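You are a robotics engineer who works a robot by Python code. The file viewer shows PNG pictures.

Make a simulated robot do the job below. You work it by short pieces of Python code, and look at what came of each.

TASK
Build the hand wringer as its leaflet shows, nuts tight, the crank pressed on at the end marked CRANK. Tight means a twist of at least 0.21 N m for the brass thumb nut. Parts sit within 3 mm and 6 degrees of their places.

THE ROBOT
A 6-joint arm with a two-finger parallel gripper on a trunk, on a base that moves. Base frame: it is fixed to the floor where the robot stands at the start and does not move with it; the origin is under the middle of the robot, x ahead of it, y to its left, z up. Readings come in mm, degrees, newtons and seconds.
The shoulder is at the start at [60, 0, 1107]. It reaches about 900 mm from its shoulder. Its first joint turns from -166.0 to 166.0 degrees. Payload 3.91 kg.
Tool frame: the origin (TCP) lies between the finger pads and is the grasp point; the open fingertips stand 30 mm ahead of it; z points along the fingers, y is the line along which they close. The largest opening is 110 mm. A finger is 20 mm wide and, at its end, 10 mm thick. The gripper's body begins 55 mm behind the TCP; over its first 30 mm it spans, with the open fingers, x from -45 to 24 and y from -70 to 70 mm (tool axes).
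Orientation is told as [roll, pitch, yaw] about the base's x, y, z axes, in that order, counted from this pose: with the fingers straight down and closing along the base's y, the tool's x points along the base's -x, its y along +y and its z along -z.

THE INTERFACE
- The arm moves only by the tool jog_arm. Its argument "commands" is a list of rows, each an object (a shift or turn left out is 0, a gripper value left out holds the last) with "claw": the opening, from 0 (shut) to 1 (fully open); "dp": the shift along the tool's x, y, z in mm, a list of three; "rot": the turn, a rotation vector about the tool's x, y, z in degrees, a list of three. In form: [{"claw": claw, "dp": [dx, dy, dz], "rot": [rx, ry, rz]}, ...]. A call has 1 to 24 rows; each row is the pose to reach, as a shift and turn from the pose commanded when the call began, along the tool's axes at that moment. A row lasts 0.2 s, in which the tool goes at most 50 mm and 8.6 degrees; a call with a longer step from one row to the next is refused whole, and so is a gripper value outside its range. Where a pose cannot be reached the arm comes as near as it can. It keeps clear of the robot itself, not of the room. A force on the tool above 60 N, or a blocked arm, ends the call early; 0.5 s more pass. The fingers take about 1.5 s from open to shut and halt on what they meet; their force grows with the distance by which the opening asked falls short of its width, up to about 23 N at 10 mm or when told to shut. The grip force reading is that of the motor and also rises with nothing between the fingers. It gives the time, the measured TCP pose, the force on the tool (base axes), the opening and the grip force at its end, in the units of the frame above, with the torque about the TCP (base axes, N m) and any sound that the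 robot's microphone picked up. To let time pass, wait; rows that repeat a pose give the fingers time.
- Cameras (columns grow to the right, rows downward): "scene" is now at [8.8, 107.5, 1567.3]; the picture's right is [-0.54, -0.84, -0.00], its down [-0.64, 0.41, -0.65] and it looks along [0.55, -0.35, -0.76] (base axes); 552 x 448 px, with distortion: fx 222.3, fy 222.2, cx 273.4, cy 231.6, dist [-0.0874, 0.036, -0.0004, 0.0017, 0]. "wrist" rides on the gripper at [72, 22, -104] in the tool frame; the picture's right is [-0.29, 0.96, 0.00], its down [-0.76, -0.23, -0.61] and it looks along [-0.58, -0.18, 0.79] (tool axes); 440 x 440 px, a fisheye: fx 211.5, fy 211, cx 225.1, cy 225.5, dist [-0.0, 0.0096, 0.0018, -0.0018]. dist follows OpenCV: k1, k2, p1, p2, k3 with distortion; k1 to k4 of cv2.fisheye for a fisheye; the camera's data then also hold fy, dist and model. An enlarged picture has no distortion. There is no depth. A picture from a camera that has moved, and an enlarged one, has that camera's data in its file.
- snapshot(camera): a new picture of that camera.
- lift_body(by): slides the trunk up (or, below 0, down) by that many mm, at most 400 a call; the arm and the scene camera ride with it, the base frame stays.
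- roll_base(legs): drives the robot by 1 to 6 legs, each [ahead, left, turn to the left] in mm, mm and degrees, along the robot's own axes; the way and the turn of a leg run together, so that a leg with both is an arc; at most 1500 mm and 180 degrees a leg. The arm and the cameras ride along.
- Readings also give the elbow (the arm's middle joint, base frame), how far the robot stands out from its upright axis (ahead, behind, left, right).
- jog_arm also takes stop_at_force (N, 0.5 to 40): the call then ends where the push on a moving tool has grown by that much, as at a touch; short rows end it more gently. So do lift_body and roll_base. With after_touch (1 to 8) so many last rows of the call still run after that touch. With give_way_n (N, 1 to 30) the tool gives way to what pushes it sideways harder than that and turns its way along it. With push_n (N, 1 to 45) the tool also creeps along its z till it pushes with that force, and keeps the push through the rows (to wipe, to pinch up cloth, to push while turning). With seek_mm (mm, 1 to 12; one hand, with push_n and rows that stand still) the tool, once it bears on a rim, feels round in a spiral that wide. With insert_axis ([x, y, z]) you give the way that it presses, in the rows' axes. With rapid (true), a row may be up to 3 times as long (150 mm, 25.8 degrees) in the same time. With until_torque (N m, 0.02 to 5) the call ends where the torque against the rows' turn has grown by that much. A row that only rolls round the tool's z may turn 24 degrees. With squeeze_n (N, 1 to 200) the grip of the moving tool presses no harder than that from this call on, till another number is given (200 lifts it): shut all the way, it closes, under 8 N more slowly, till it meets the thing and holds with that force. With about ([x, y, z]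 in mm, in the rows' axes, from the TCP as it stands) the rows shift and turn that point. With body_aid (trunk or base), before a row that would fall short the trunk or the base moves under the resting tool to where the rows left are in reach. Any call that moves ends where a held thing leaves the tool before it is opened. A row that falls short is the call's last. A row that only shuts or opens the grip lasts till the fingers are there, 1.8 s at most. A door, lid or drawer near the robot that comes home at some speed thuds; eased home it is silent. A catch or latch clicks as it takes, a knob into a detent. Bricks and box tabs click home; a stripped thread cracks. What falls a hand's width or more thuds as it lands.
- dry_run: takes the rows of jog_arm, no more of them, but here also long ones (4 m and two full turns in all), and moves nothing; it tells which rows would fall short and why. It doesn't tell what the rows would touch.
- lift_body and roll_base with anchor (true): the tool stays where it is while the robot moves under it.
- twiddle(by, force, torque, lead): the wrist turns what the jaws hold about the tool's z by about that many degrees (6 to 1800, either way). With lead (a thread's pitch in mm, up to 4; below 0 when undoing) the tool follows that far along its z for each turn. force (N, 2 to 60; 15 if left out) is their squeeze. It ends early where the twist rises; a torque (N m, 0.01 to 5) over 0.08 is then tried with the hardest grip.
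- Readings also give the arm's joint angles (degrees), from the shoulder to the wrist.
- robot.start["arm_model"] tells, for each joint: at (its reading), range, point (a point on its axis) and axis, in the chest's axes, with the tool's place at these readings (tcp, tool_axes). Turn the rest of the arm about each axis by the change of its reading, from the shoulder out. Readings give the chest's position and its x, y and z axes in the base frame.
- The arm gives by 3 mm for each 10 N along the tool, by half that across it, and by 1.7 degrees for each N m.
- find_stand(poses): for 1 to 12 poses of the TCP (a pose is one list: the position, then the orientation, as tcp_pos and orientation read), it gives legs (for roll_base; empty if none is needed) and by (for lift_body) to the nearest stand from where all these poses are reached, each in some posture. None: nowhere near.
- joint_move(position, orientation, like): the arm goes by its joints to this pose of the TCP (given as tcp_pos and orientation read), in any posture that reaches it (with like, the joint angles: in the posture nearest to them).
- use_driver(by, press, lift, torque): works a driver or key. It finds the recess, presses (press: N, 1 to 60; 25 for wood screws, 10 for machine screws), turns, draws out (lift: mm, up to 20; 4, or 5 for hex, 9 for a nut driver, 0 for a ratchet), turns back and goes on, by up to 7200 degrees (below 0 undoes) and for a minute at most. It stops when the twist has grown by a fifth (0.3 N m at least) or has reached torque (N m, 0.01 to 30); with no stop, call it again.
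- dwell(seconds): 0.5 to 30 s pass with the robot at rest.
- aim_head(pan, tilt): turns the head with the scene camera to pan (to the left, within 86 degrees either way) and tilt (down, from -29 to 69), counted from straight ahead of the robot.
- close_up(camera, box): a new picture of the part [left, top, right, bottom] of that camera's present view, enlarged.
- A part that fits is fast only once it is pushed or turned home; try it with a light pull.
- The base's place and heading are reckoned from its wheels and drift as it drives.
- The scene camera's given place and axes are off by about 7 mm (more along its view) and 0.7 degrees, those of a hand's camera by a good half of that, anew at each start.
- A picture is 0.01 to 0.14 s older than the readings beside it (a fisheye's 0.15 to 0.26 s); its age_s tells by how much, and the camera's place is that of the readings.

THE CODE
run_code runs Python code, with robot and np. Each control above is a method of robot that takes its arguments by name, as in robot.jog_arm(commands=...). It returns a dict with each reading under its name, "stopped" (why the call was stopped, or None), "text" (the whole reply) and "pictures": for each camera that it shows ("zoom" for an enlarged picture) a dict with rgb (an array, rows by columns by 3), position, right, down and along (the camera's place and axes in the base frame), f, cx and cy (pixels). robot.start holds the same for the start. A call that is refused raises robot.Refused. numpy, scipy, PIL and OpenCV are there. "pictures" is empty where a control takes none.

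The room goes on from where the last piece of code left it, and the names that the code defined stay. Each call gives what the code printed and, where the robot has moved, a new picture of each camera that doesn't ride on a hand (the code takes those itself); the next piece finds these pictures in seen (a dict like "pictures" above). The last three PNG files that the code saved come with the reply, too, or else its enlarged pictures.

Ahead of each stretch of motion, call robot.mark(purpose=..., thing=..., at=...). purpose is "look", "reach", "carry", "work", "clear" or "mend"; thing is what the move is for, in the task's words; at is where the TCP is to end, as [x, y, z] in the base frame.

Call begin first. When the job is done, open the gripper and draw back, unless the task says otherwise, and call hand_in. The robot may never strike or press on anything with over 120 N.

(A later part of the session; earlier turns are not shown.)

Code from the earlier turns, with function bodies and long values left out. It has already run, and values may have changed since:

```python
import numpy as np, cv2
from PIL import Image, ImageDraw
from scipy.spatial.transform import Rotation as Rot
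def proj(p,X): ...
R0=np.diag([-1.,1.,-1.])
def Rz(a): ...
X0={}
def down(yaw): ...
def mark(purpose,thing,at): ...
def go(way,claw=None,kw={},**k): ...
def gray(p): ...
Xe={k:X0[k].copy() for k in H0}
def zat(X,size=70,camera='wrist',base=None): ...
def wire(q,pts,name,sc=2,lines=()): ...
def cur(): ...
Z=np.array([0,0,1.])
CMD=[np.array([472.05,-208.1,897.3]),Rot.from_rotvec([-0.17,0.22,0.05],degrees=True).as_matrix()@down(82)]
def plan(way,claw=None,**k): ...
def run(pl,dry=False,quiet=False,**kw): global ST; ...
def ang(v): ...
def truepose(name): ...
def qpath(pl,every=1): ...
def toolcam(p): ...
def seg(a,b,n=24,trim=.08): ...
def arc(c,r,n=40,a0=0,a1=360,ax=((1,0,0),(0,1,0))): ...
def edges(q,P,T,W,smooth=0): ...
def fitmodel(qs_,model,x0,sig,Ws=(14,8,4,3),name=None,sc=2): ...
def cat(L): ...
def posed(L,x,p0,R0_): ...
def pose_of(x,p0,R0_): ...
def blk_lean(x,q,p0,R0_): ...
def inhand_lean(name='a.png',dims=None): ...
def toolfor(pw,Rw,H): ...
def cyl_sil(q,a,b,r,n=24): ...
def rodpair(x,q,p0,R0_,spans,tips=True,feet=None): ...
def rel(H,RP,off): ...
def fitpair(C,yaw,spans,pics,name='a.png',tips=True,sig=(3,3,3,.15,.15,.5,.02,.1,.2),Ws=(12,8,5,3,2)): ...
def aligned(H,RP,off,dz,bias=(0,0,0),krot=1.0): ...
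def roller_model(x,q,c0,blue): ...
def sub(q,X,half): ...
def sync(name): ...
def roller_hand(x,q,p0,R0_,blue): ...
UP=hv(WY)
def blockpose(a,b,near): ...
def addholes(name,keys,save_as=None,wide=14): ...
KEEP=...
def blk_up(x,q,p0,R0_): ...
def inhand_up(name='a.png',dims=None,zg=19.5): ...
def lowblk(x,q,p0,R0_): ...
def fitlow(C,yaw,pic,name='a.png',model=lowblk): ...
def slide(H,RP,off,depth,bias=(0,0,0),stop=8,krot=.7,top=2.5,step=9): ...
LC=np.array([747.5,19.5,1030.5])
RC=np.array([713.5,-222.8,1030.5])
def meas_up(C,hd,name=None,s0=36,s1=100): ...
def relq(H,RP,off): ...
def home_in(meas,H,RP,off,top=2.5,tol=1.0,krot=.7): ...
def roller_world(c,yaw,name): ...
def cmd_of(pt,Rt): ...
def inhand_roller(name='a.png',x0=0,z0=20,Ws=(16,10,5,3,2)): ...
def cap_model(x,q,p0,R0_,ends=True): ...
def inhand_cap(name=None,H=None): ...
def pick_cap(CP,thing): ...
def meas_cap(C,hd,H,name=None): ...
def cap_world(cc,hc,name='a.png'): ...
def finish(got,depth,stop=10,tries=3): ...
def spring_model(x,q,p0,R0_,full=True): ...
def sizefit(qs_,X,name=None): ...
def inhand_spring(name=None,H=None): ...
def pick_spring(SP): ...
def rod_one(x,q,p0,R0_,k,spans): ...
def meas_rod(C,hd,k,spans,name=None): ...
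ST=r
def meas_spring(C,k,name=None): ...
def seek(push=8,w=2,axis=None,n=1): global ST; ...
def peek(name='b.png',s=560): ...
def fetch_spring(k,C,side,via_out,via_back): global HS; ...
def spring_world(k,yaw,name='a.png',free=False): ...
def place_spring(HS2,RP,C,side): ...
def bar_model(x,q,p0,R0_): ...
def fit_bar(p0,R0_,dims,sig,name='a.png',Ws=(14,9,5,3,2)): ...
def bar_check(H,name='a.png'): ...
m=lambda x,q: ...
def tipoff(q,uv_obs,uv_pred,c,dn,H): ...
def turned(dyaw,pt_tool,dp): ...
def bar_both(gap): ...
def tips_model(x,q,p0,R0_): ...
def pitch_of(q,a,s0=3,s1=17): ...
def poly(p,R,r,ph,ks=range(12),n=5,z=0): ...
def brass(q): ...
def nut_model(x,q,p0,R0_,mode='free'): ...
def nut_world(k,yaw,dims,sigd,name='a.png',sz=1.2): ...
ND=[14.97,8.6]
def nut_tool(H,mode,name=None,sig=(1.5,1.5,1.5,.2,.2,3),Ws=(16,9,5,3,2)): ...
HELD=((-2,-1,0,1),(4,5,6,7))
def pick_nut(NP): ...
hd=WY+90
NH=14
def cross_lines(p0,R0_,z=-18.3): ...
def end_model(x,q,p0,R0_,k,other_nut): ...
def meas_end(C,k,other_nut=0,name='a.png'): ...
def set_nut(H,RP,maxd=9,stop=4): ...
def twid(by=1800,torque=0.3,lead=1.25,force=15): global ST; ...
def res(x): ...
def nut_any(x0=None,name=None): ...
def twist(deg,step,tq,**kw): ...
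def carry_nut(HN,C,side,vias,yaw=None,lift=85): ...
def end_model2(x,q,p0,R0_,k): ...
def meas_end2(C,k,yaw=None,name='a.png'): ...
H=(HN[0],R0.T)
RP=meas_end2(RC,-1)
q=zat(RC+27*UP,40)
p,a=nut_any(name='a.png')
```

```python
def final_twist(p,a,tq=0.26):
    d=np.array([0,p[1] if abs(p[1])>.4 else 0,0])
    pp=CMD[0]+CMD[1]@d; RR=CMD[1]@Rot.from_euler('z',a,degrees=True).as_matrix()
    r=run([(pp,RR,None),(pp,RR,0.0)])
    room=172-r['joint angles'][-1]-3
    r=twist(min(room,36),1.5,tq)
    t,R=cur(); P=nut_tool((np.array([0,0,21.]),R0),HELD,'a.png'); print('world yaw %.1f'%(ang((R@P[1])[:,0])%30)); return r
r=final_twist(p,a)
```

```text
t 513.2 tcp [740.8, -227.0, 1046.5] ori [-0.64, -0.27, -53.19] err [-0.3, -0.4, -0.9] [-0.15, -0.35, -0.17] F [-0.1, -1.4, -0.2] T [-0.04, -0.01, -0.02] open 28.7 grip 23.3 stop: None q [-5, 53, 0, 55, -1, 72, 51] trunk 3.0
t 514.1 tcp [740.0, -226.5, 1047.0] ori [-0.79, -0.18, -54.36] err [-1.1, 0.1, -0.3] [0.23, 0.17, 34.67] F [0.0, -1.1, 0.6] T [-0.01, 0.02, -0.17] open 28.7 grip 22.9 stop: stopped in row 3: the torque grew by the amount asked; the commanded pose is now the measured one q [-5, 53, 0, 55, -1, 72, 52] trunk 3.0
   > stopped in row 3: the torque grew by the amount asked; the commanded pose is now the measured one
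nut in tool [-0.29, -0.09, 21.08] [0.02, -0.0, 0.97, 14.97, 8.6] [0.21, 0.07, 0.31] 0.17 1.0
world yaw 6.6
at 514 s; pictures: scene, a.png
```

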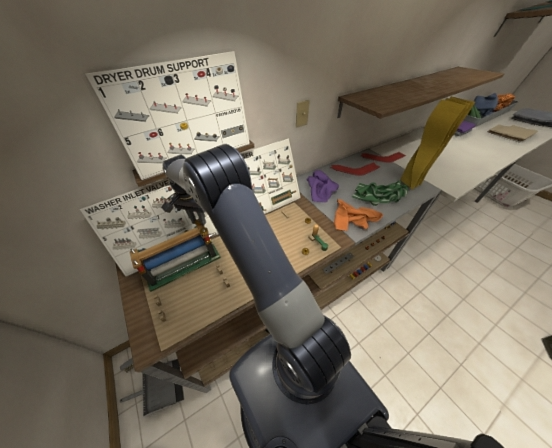

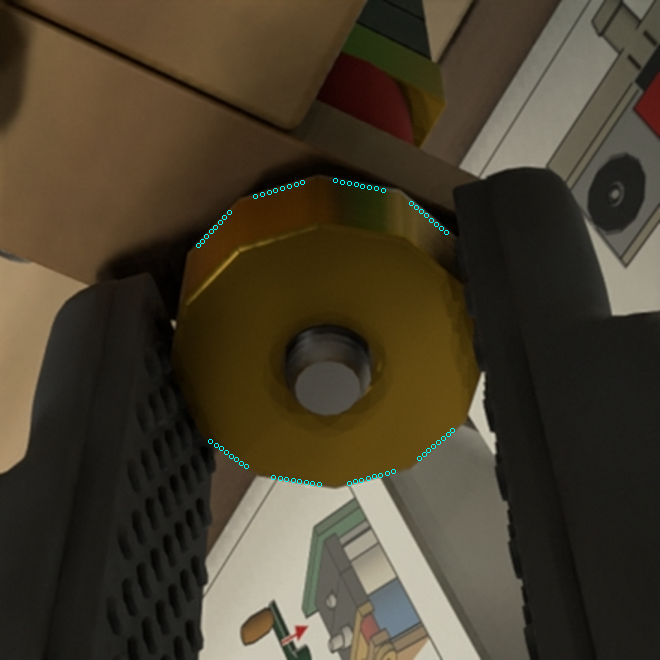

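```python
g=CMD[0].copy(); yn=-68
mark('clear','brass thumb nut',g+40*Z)
run([(CMD[0],CMD[1],0.42)],quiet=True)
mark('reach','brass thumb nut',Xe['nB']+22*Z)
way=[(g+52*Z,CMD[1]),(Xe['nB']+[35,45,150],down(-66)),(Xe['nB']+52*Z,down(yn))]
go(way,vmax=[22,45,25],rad=[22,60])
NP=nut_world('nB',yn,ND,[.02,.3],'a.png')
```

```text
t 519.3 tcp [458.5, -518.5, 924.8] ori [-0.18, -0.05, -67.71] err [2.2, -1.7, -2.5] [-0.11, 0.15, 0.29] F [0.0, -0.7, -0.6] T [-0.02, 0.02, 0.0] open 46.6 grip 0.0 stop: None q [39, 48, 0, 94, 0, 39, 21] trunk 3.0
nut [456.9, -517.7, 874.8] yaw -81.0 [14.97, 8.47] 0.05 0.24
at 519 s; pictures: scene, a.png
```

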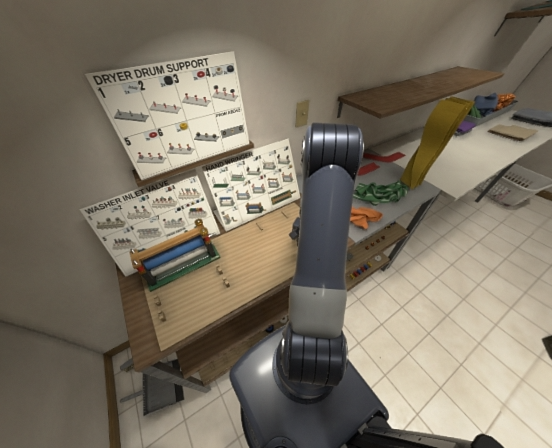

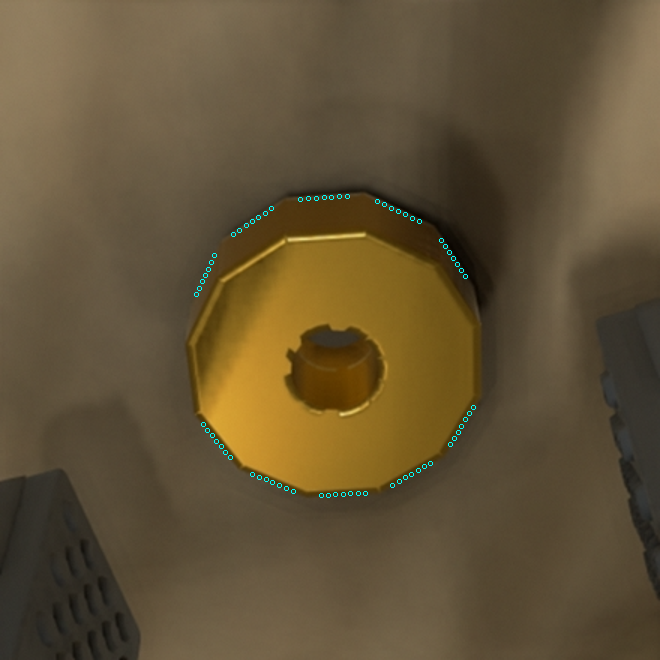

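```python
HN=pick_nut(NP)
hl=hd-180
carry_nut(HN,LC,-1,[[570,-240,1075]],yaw=hl,lift=60)
HN=nut_tool(HN,HELD); H=(HN[0],R0.T)
hd0=hd; hd=hl
RP=meas_end(LC,-1,other_nut=0); hd=hd0
rel(H,RP,[0,0,-NH])
```

```text
nut in tool [-0.42, -1.14, 25.71] [0.02, 0.01, -0.8, 14.96, 8.56] [0.2, 0.08, 0.31] 0.07 1.0
t 521.5 tcp [454.4, -516.4, 895.6] ori [0.08, 0.27, -80.76] err [0.6, -0.3, -0.0] [0.17, 0.11, 0.49] F [0.1, -0.2, 0.1] T [0.02, 0.02, 0.0] open 28.6 grip 23.0 stop: None q [39, 52, 0, 94, 0, 35, 33] trunk 3.0
nut in tool [-0.87, -0.11, 20.17] [-0.0, -0.02, -0.26, 14.97, 8.62] [0.21, 0.07, 0.31] 0.03 1.0
t 526.5 tcp [721.5, 23.7, 1071.1] ori [0.07, -0.05, -97.98] err [0.5, -0.5, 0.5] [-0.06, -0.06, 0.22] F [0.2, 1.3, 0.0] T [0.01, 0.0, 0.01] open 28.6 grip 23.0 stop: None q [-29, 55, 0, 47, 0, 77, 120] trunk 3.0
nut in tool [-0.47, 0.08, 19.46] [0.01, -0.01, -0.29, 14.97, 8.61] [0.21, 0.07, 0.31] 0.02 1.0
end [0.6 0.6] [1.99, 0.8, -1.1, -0.01, -0.01, -0.01, -1.37, -0.08, -18.63] [0.2, 0.09, 0.34] 0.21 1.0
part vs rods [-2.58, -0.6, 8.28] [0.08, -0.04, 0.23]
at 526 s; pictures: scene, c.png, a.png
```

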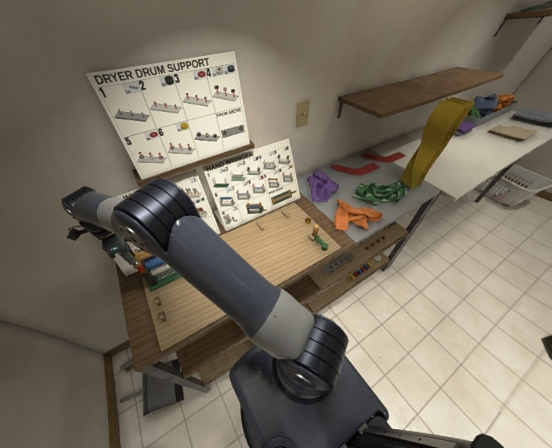

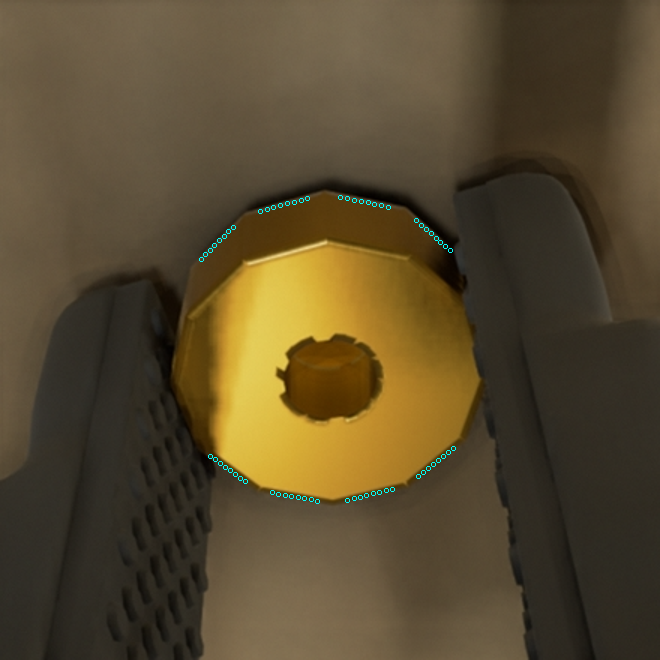

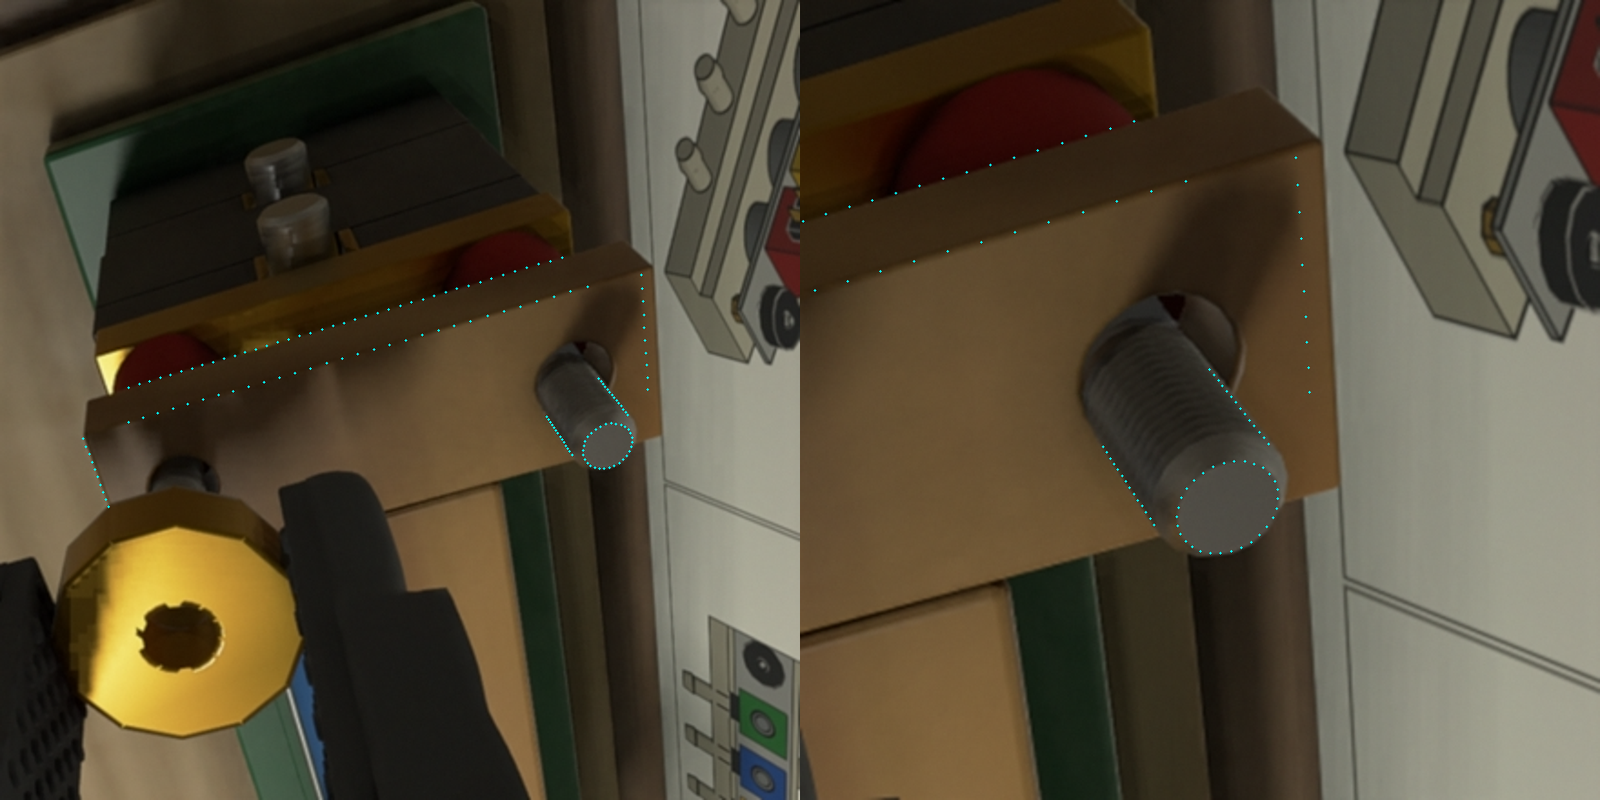

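```python
def meas_end3(C,k,yaw,RPi,name='a.png'):
    t,R=cur(); R0_=R.T@Rz(yaw); pc=RPi[0]-RPi[1]@[0,k*27.05,0]
    pics=[zat(C-14*Z,120),zat(C-8*Z+Rz(yaw)@[0,-k*27,0],56)]; qs_=[toolcam(p) for p in pics]
    tip=pc-RPi[1]@[0,k*27.05,0]; los=tip-np.array(qs_[0]['position']); los/=np.linalg.norm(los); out=[]
    for s in (-4,-3,-2,-1,0,1):
      for dy in (-.8,0,.8):
        p0=pc+s*los; m=lambda x,q:end_model(x,q,p0,R0_,k,0)
        x,sd,e,fr=fitmodel(qs_,m,np.r_[np.zeros(6),-1.2,dy,-18.3],[3,3,3,.12,.12,.2,1,1,.2],Ws=(7,5,3,2))
        sc=0
        for q in qs_:
            P,T=m(x,q); g=np.sqrt(gray(q)+4); Gx=cv2.Sobel(g,cv2.CV_32F,1,0); Gy=cv2.Sobel(g,cv2.CV_32F,0,1); uv=proj(q,P); tt=proj(q,P+.05*T)-uv; tt/=np.linalg.norm(tt,axis=1)[:,None]
            ok=(uv>0).all(1)&(uv<g.shape[0]-1).all(1); u=uv[ok].round().astype(int); tt=tt[ok]
            sc+=np.sqrt(np.sqrt(((Gx[u[:,1],u[:,0]]*tt[:,1,None]-Gy[u[:,1],u[:,0]]*tt[:,0,None])**2).sum(1))).mean()
        p,Rr=pose_of(x,p0,R0_); out.append((sc,p,Rr,x,p0)); print(s,dy,round(sc,3),(R0_.T@(p-pc)).round(2).tolist(),x[6:].round(2).tolist(),round(e,2))
    sc,p,Rr,x,p0=max(out,key=lambda o:o[0])
    fitmodel(qs_,lambda x,q:end_model(x,q,p0,R0_,k,0),x,[3,3,3,.12,.12,.2,1,1,.2],Ws=(2,),name=name)
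    return p+Rr@[0,k*27.05,0],Rr
RP3=meas_end3(LC,-1,hl,RP); rel(H,RP3,[0,0,-NH])
```

```text
-4 -0.8 4.862 [-1.8, -0.77, 3.24] [-0.94, -1.03, -18.31] 0.23
-4 0 5.551 [-1.58, -0.67, 2.82] [-1.03, 1.22, -18.32] 0.21
-4 0.8 5.544 [-1.58, -0.67, 2.83] [-1.03, 1.22, -18.33] 0.2
-3 -0.8 4.851 [0.38, 0.16, -0.66] [-1.59, -0.31, -18.39] 0.23
-3 0 4.847 [-0.45, -0.19, 0.81] [-1.34, 0.33, -18.37] 0.22
-3 0.8 5.55 [-1.57, -0.67, 2.81] [-1.03, 1.22, -18.32] 0.2
-2 -0.8 4.845 [0.38, 0.17, -0.68] [-1.59, -0.31, -18.39] 0.23
-2 0 4.853 [-0.42, -0.17, 0.74] [-1.36, 0.31, -18.37] 0.22
-2 0.8 5.543 [-1.57, -0.66, 2.81] [-1.04, 1.22, -18.32] 0.2
-1 -0.8 4.845 [0.39, 0.17, -0.69] [-1.6, -0.32, -18.38] 0.23
-1 0 5.527 [-1.53, -0.65, 2.73] [-1.05, 1.2, -18.31] 0.2
-1 0.8 5.543 [-1.56, -0.66, 2.8] [-1.04, 1.22, -18.31] 0.21
0 -0.8 4.817 [0.41, 0.18, -0.74] [-1.6, -0.34, -18.38] 0.22
0 0 5.515 [-1.52, -0.65, 2.73] [-1.05, 1.19, -18.3] 0.21
0 0.8 5.538 [-1.55, -0.66, 2.77] [-1.04, 1.22, -18.31] 0.21
1 -0.8 4.823 [0.44, 0.19, -0.79] [-1.61, -0.35, -18.38] 0.21
1 0 4.848 [-0.38, -0.16, 0.68] [-1.37, 0.3, -18.35] 0.22
1 0.8 5.547 [-1.55, -0.66, 2.77] [-1.04, 1.22, -18.3] 0.2
part vs rods [-1.01, 0.08, 5.48] [0.03, -0.03, 0.21]
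at 526 s; pictures: a.png
```

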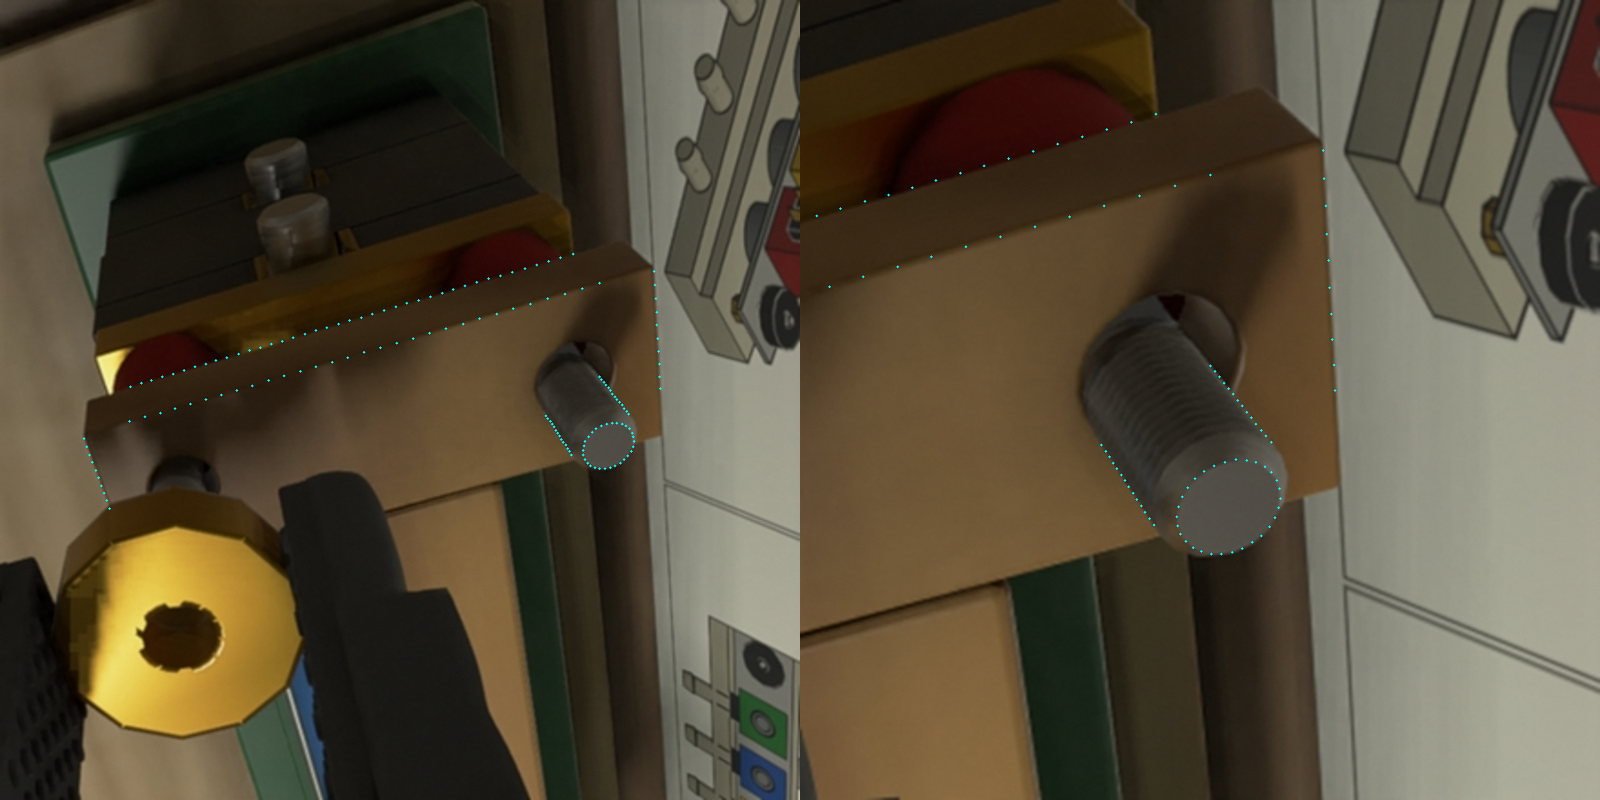

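```python
RP=RP3; H=(np.array([-.67,0,19.8]),R0.T); rel(H,RP,[0,0,-NH])
r=set_nut(H,RP,maxd=16.6,stop=6)
q=zat(LC-27*UP,40); wire(q,[],'a.png',sc=1.2)
```

```text
part vs rods [-0.81, 0.0, 5.14] [0.03, -0.03, 0.21]
t 530.1 tcp [720.7, 23.0, 1051.4] ori [0.2, 0.1, -98.1] err [-0.2, -0.4, 2.4] [0.05, -0.23, 0.1] F [2.9, 0.8, 3.8] T [0.02, -0.04, 0.04] open 28.6 grip 23.5 stop: None q [-29, 56, 0, 49, 0, 75, 120] trunk 3.0
sunk 14.6
at 530 s; pictures: scene, a.png
```

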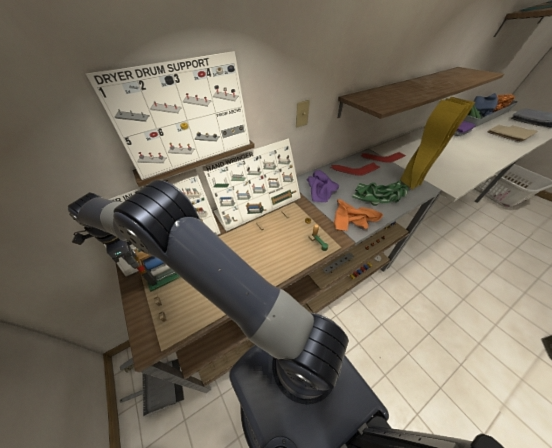

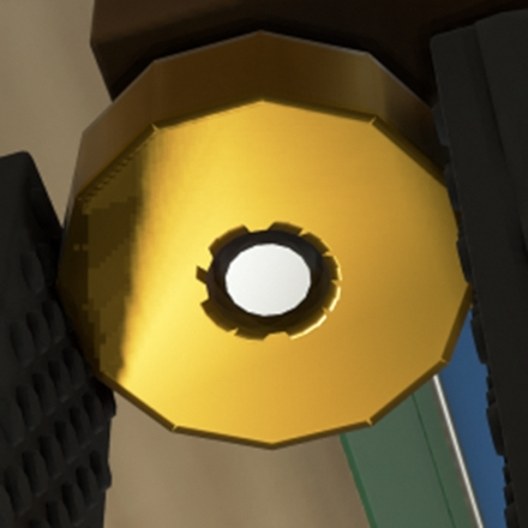

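```python
def standout(p,name='b.png'):
    t,R=cur(); q=toolcam(zat(t+R@(p+[0,0,-2]),30)); best=None
    g=np.sqrt(gray(q)+4); Gx=cv2.Sobel(g,cv2.CV_32F,1,0); Gy=cv2.Sobel(g,cv2.CV_32F,0,1)
    for h in np.arange(-1,6,.1):
      for dy in np.arange(-.5,.51,.1):
        P,T=arc(p+[0,dy,-h],2.98,40); uv=proj(q,P); tt=proj(q,P+.05*T)-uv; tt/=np.linalg.norm(tt,axis=1)[:,None]; u=uv.round().astype(int)
        s=np.sqrt(np.sqrt(((Gx[u[:,1],u[:,0]]*tt[:,1,None]-Gy[u[:,1],u[:,0]]*tt[:,0,None])**2).sum(1))).mean()
        if best is None or s>best[0]: best=(s,h,P)
    if name: wire(q,best[2],name,sc=1.2)
    print('rod stands out %.1f'%best[1]); return best[1]
mark('work','brass thumb nut',cur()[0]-4.5*Z)
r=twid(by=1080,torque=0.25)
p,a=nut_any(name='a.png'); h=standout(p)
```

```text
t 595.2 tcp [720.3, 24.6, 1047.1] ori [-0.59, -0.32, -98.5] F [-0.6, 0.0, -0.2] T [-0.01, 0.0, -0.03] open 44.8 grip 0.0 stop: None q [-29, 57, 0, 48, 0, 76, 120] trunk 3.0
   > mean force: [0.29, -0.18, -0.39]
   > fingers rolled: 1080.0
   > strokes: 7
tool moved [-0.4  1.6 -4.3]
nut [-0.33, 0.65, 19.47] flat off 0.4 world yaw 21.1 0.49
rod stands out 3.3
at 595 s; pictures: scene, a.png, b.png
```

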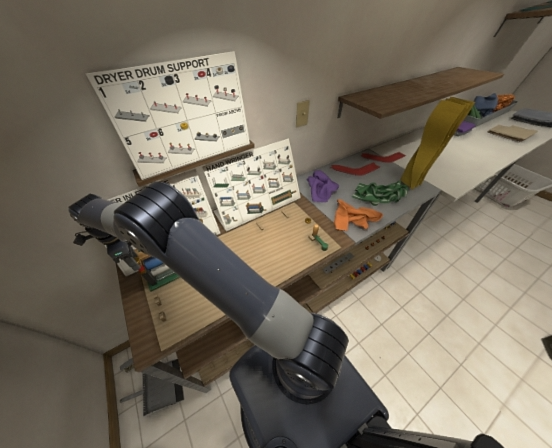

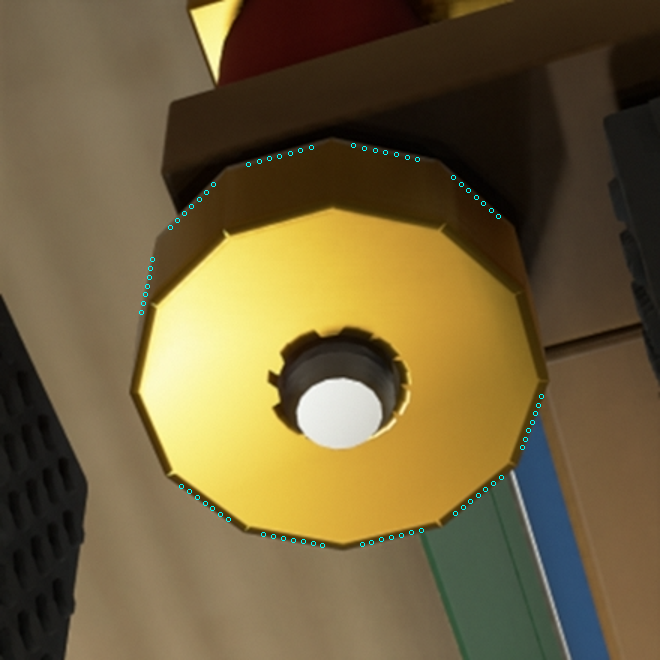

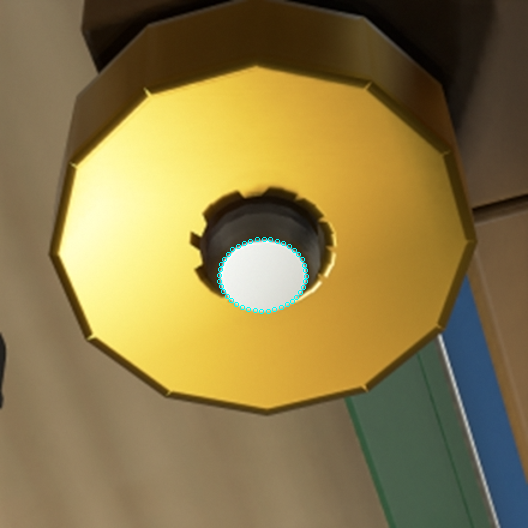

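```python
def rollz(d): return Rot.from_euler('z',d,degrees=True).as_matrix()
def last_stroke(p,a,fast,tq=0.26):
    q6=ST['joint angles'][-1]; back=np.floor((q6+a+165)/30)*30-a
    pp=CMD[0]+CMD[1]@np.array([p[0]*.5,p[1],0]); R1=CMD[1].copy(); n=int(np.ceil((back-6)/23))
    pl=[(pp,R1@rollz(-6),None)]+[(pp,R1@rollz(-6-(back-6)*(i+1)/n),None) for i in range(n)]
    r=run(pl+[(pp,pl[-1][1],0.0)]); assert 27<r['opening']<30.5
    room=168-r['joint angles'][-1]; A=list(np.arange(8,fast+1,8.)); A=A+list(np.arange((A[-1] if A else 0)+4,room,4.))
    R1=CMD[1].copy(); y0=r['joint angles'][-1]
    r=run([(pp+R1[:,2]*(.2+x*1.25/360),R1@rollz(x),None) for x in A],until_torque=tq)
    print('turned',r['joint angles'][-1]-y0)
    t,R=cur(); P=nut_tool((np.array([0,0,p[2]]),R0),HELD,'a.png',sig=(1.5,1.5,1.5,.2,.2,6)); print('world yaw %.1f'%(ang((R@P[1])[:,0])%30)); standout(P[0]); return r
r=last_stroke(p,a,184)
```

```text
t 598.9 tcp [721.9, 23.4, 1047.1] ori [0.26, -0.24, 171.49] err [1.1, -0.9, 0.7] [0.01, -0.36, 0.36] F [-0.2, 0.5, 2.8] T [0.02, -0.01, 0.0] open 28.4 grip 23.1 stop: None q [-29, 57, 0, 48, 0, 75, -150] trunk 3.0
t 605.1 tcp [721.9, 22.9, 1047.2] ori [-0.2, 0.41, -21.95] err [1.0, -1.4, 1.8] [0.66, -0.05, 50.92] F [-1.6, 0.1, 0.5] T [0.13, -0.02, -0.11] open 28.4 grip 23.0 stop: stopped in row 7: the torque grew by the amount asked; the commanded pose is now the measured one q [-29, 57, 0, 48, 0, 75, 43] trunk 3.0
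   > stopped in row 7: the torque grew by the amount asked; the commanded pose is now the measured one
turned 193.20000000000002
nut in tool [-0.52, -0.08, 20.65] [-0.01, 0.01, 1.28, 14.97, 8.59] [0.21, 0.07, 0.31] 0.03 1.0
world yaw 9.3
rod stands out 4.0
at 605 s; pictures: scene, a.png, b.png
```

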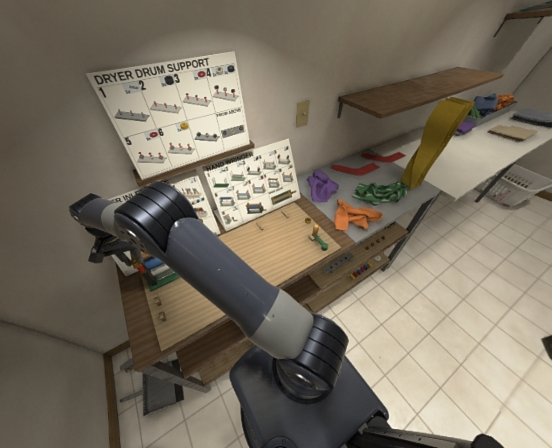

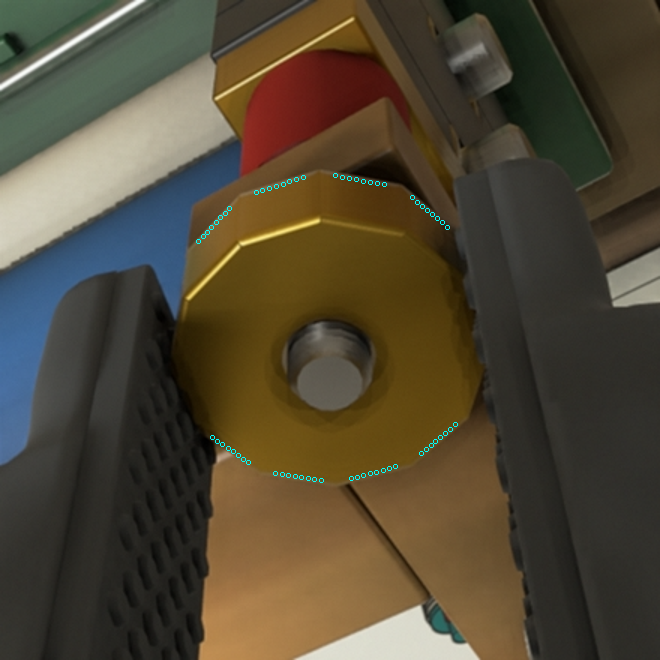

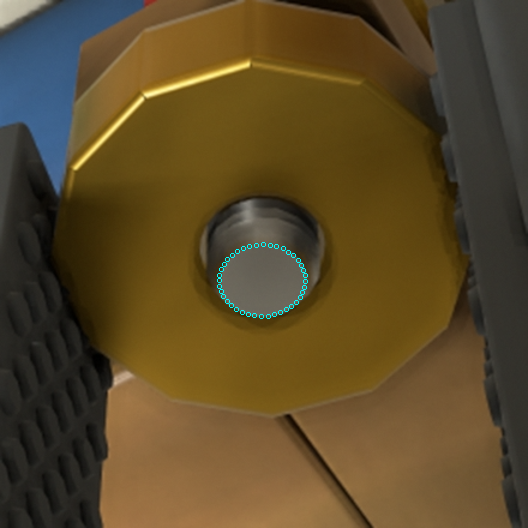

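```python
def nudge(deg):
    p,Rr=CMD[0].copy(),CMD[1].copy()
    r=run([(p,Rr@rollz(deg*(i+1)/3),None) for i in range(3)])
    t,R=cur(); P=nut_tool((np.array([0,0,20.5]),R0),HELD,'a.png',sig=(1.5,1.5,1.5,.2,.2,6)); print('world yaw %.1f'%(ang((R@P[1])[:,0])%30)); return r
r=nudge(3)
```

```text
t 606.2 tcp [721.2, 23.1, 1046.0] ori [-0.27, 0.57, -23.83] err [-0.1, 0.1, -1.1] [0.03, 0.18, 1.11] F [0.9, 1.5, -0.1] T [0.05, -0.04, 0.27] open 28.4 grip 23.2 stop: None q [-29, 57, 0, 48, 0, 76, 45] trunk 3.0
nut in tool [-0.36, -0.14, 20.79] [-0.01, -0.0, 1.89, 14.97, 8.6] [0.21, 0.07, 0.31] 0.04 1.0
world yaw 8.1
at 606 s; pictures: scene, a.png
```

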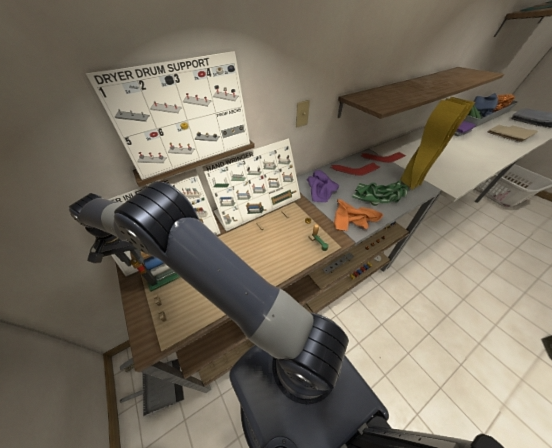

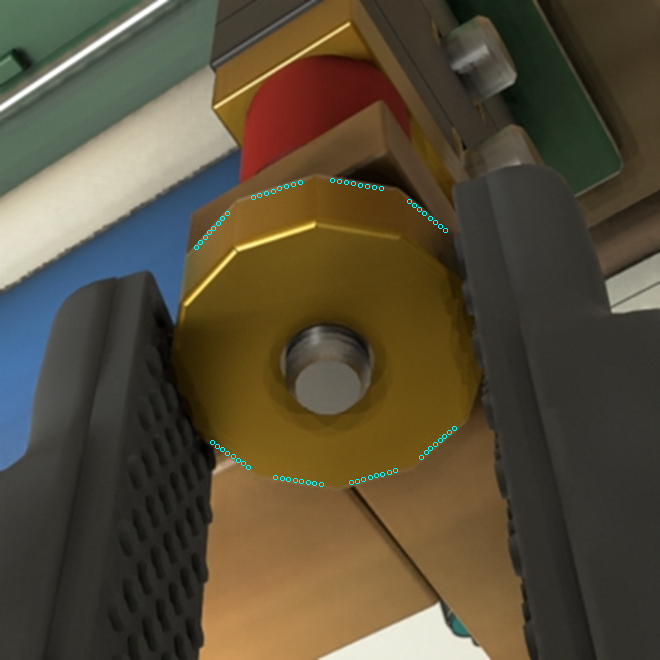

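```python
r=nudge(1.5)
g=CMD[0].copy(); yn=-60
way=[(g+55*Z,CMD[1]),(np.array([600,-250,1085.]),down(-42)),(Xe['nA']+[5,50,170],down(-56)),(Xe['nA']+52*Z,down(yn))]
pl=plan(way,vmax=[22,48,48,25],rad=[22,80,60]); print(len(pl),run(pl,dry=True)); qq=qpath(pl)
print(X0['handle'],Xe['nA'])
q=zat(Xe['nA'],150,'scene'); wire(q,np.array([Xe['nA'],X0['handle'],X0['hub']]),'b.png',sc=1.5)
```

```text
t 607.1 tcp [721.5, 23.0, 1045.7] ori [0.0, 0.59, -25.13] err [0.1, 0.0, -1.4] [0.3, 0.08, 1.32] F [0.8, 2.3, 0.4] T [0.06, -0.03, 0.38] open 28.4 grip 23.0 stop: None q [-29, 57, 0, 48, 0, 75, 46] trunk 3.0
nut in tool [-0.26, -0.12, 20.84] [-0.01, -0.01, 2.57, 14.97, 8.61] [0.21, 0.07, 0.31] 0.03 1.0
world yaw 7.4
22 every row is in reach
rows 22 max step [ 6.1  5.3 10.   0.   4.7  4.2] min [-29.2  31.6  46.4   0.   61.5  12. ] max [40.2 67.6 86.5  0.1 80.2 48. ] err 0.0
[ 485.5 -601.6  941.3] [ 571.1 -650.5  875.4]
at 607 s; pictures: scene, a.png, b.png
```

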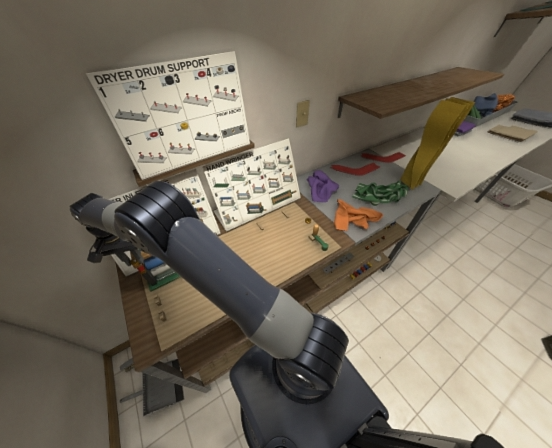

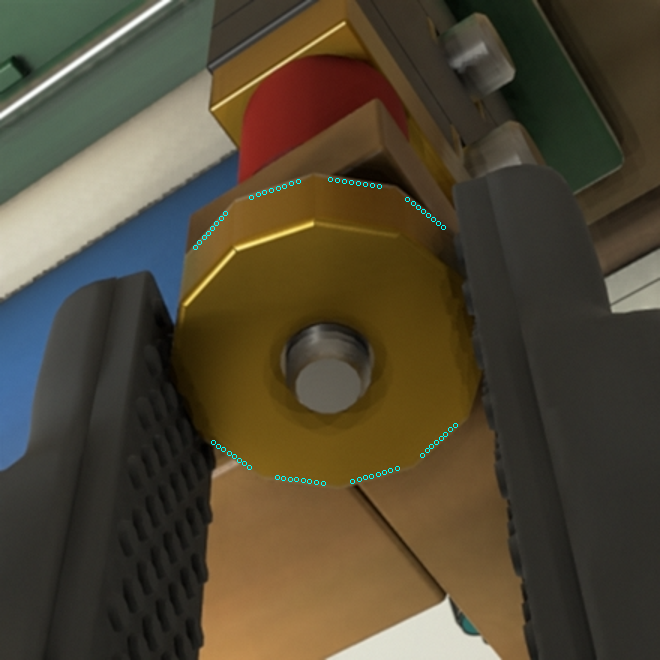

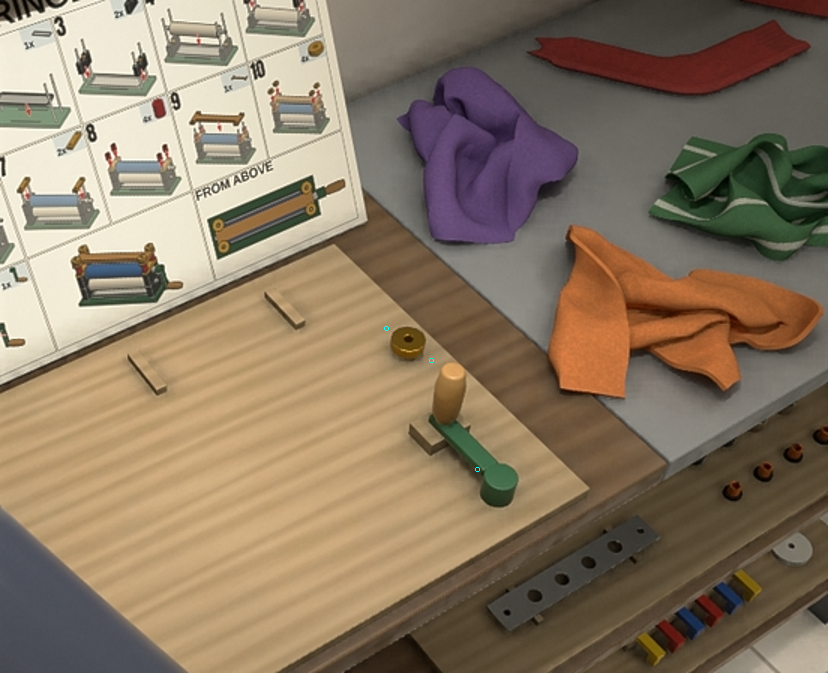

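```python
mark('clear','brass thumb nut',g+40*Z)
run([(CMD[0],CMD[1],0.42)],quiet=True)
mark('reach','brass thumb nut',Xe['nA']+22*Z)
go(way,vmax=[22,48,48,25],rad=[22,80,60])
NP=nut_world('nA',yn,ND,[.02,.3],'a.png')
p=robot.snapshot(camera='wrist')['pictures']['wrist']; Image.fromarray(p['rgb']).resize((880,880)).save('b.png')
```

```text
t 614.0 tcp [577.6, -651.3, 926.0] ori [0.14, 0.07, -59.24] err [6.5, -0.8, -1.4] [0.13, -0.08, 0.76] F [-0.2, -0.2, -0.4] T [0.0, 0.02, 0.02] open 46.4 grip 0.0 stop: None q [40, 68, 0, 48, 0, 64, 12] trunk 3.0
nut [571.9, -649.2, 876.0] yaw -59.4 [14.97, 8.63] 0.09 0.18
at 614 s; pictures: scene, a.png, b.png
```

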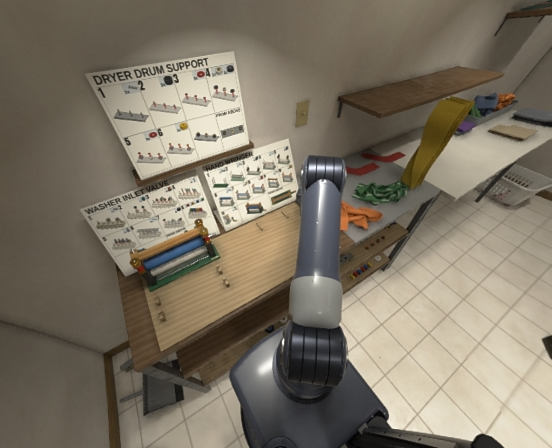

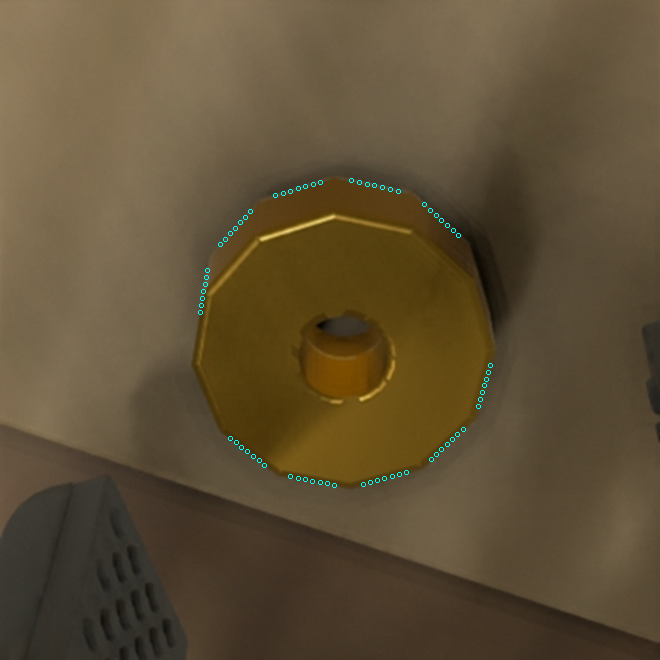

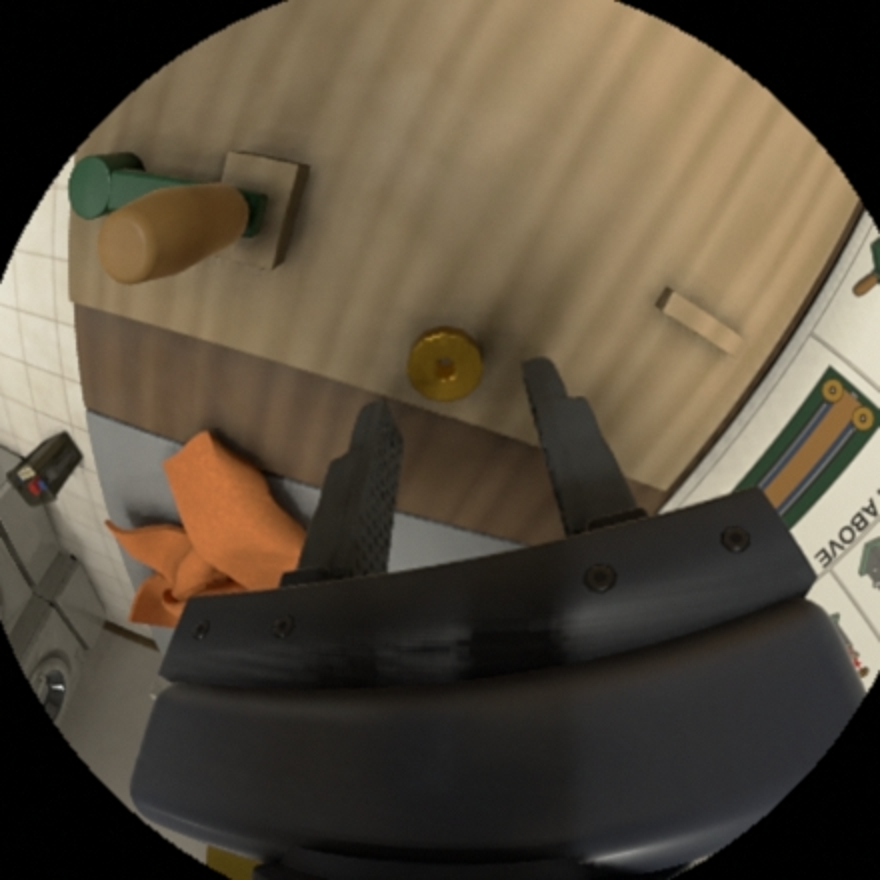

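```python
KEEP['crA']=[zat((X0['hub']+X0['handle'])/2-10*Z,130),zat(X0['hub']-8*Z,70),zat(X0['handle']-30*Z,110)]
HN=pick_nut(NP)
carry_nut(HN,LC,+1,[[630,-330,1090]],yaw=hl,lift=75)
HN=nut_tool(HN,HELD); H=(HN[0],R0.T)
RP=meas_end2(LC,+1,yaw=hl); rel(H,RP,[0,0,-NH])
```

```text
nut in tool [-1.44, -1.81, 22.46] [0.01, -0.01, 1.05, 14.97, 8.61] [0.21, 0.08, 0.31] 0.18 1.0
t 616.2 tcp [570.7, -651.3, 896.6] ori [0.11, 0.15, -59.7] err [6.2, -0.8, -2.9] [0.32, -0.1, 0.43] F [-0.1, 0.7, -0.2] T [0.0, -0.01, 0.0] open 28.4 grip 22.7 stop: None q [40, 71, 0, 49, 0, 60, 12] trunk 3.0
nut in tool [-0.01, -0.1, 21.74] [0.01, -0.0, 0.45, 14.97, 8.61] [0.21, 0.07, 0.31] 0.07 1.0
t 621.7 tcp [774.4, 14.6, 1071.0] ori [-0.04, 0.07, -97.49] err [0.1, -1.0, -1.2] [0.07, 0.03, 0.71] F [0.2, 0.0, -0.3] T [-0.03, 0.0, -0.01] open 28.4 grip 23.2 stop: None q [-27, 65, 0, 28, 0, 86, 117] trunk 3.0
nut in tool [0.18, -0.04, 21.38] [0.03, -0.02, -0.33, 14.97, 8.62] [0.21, 0.08, 0.32] 0.2 1.0
other nut [ 2.5  0.7 -0.7] 15.7 0.32
end [-0.08, 0.04, -0.15, 0.07, 0.08, 0.02, -0.98, 0.6, -18.36, 15.66, 4.56] [0.14, 0.12, 0.25] 0.23 1.0
part vs rods [-1.63, -0.5, 6.0] [-0.11, -0.01, 0.69]
at 622 s; pictures: scene, c.png, a.png
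```

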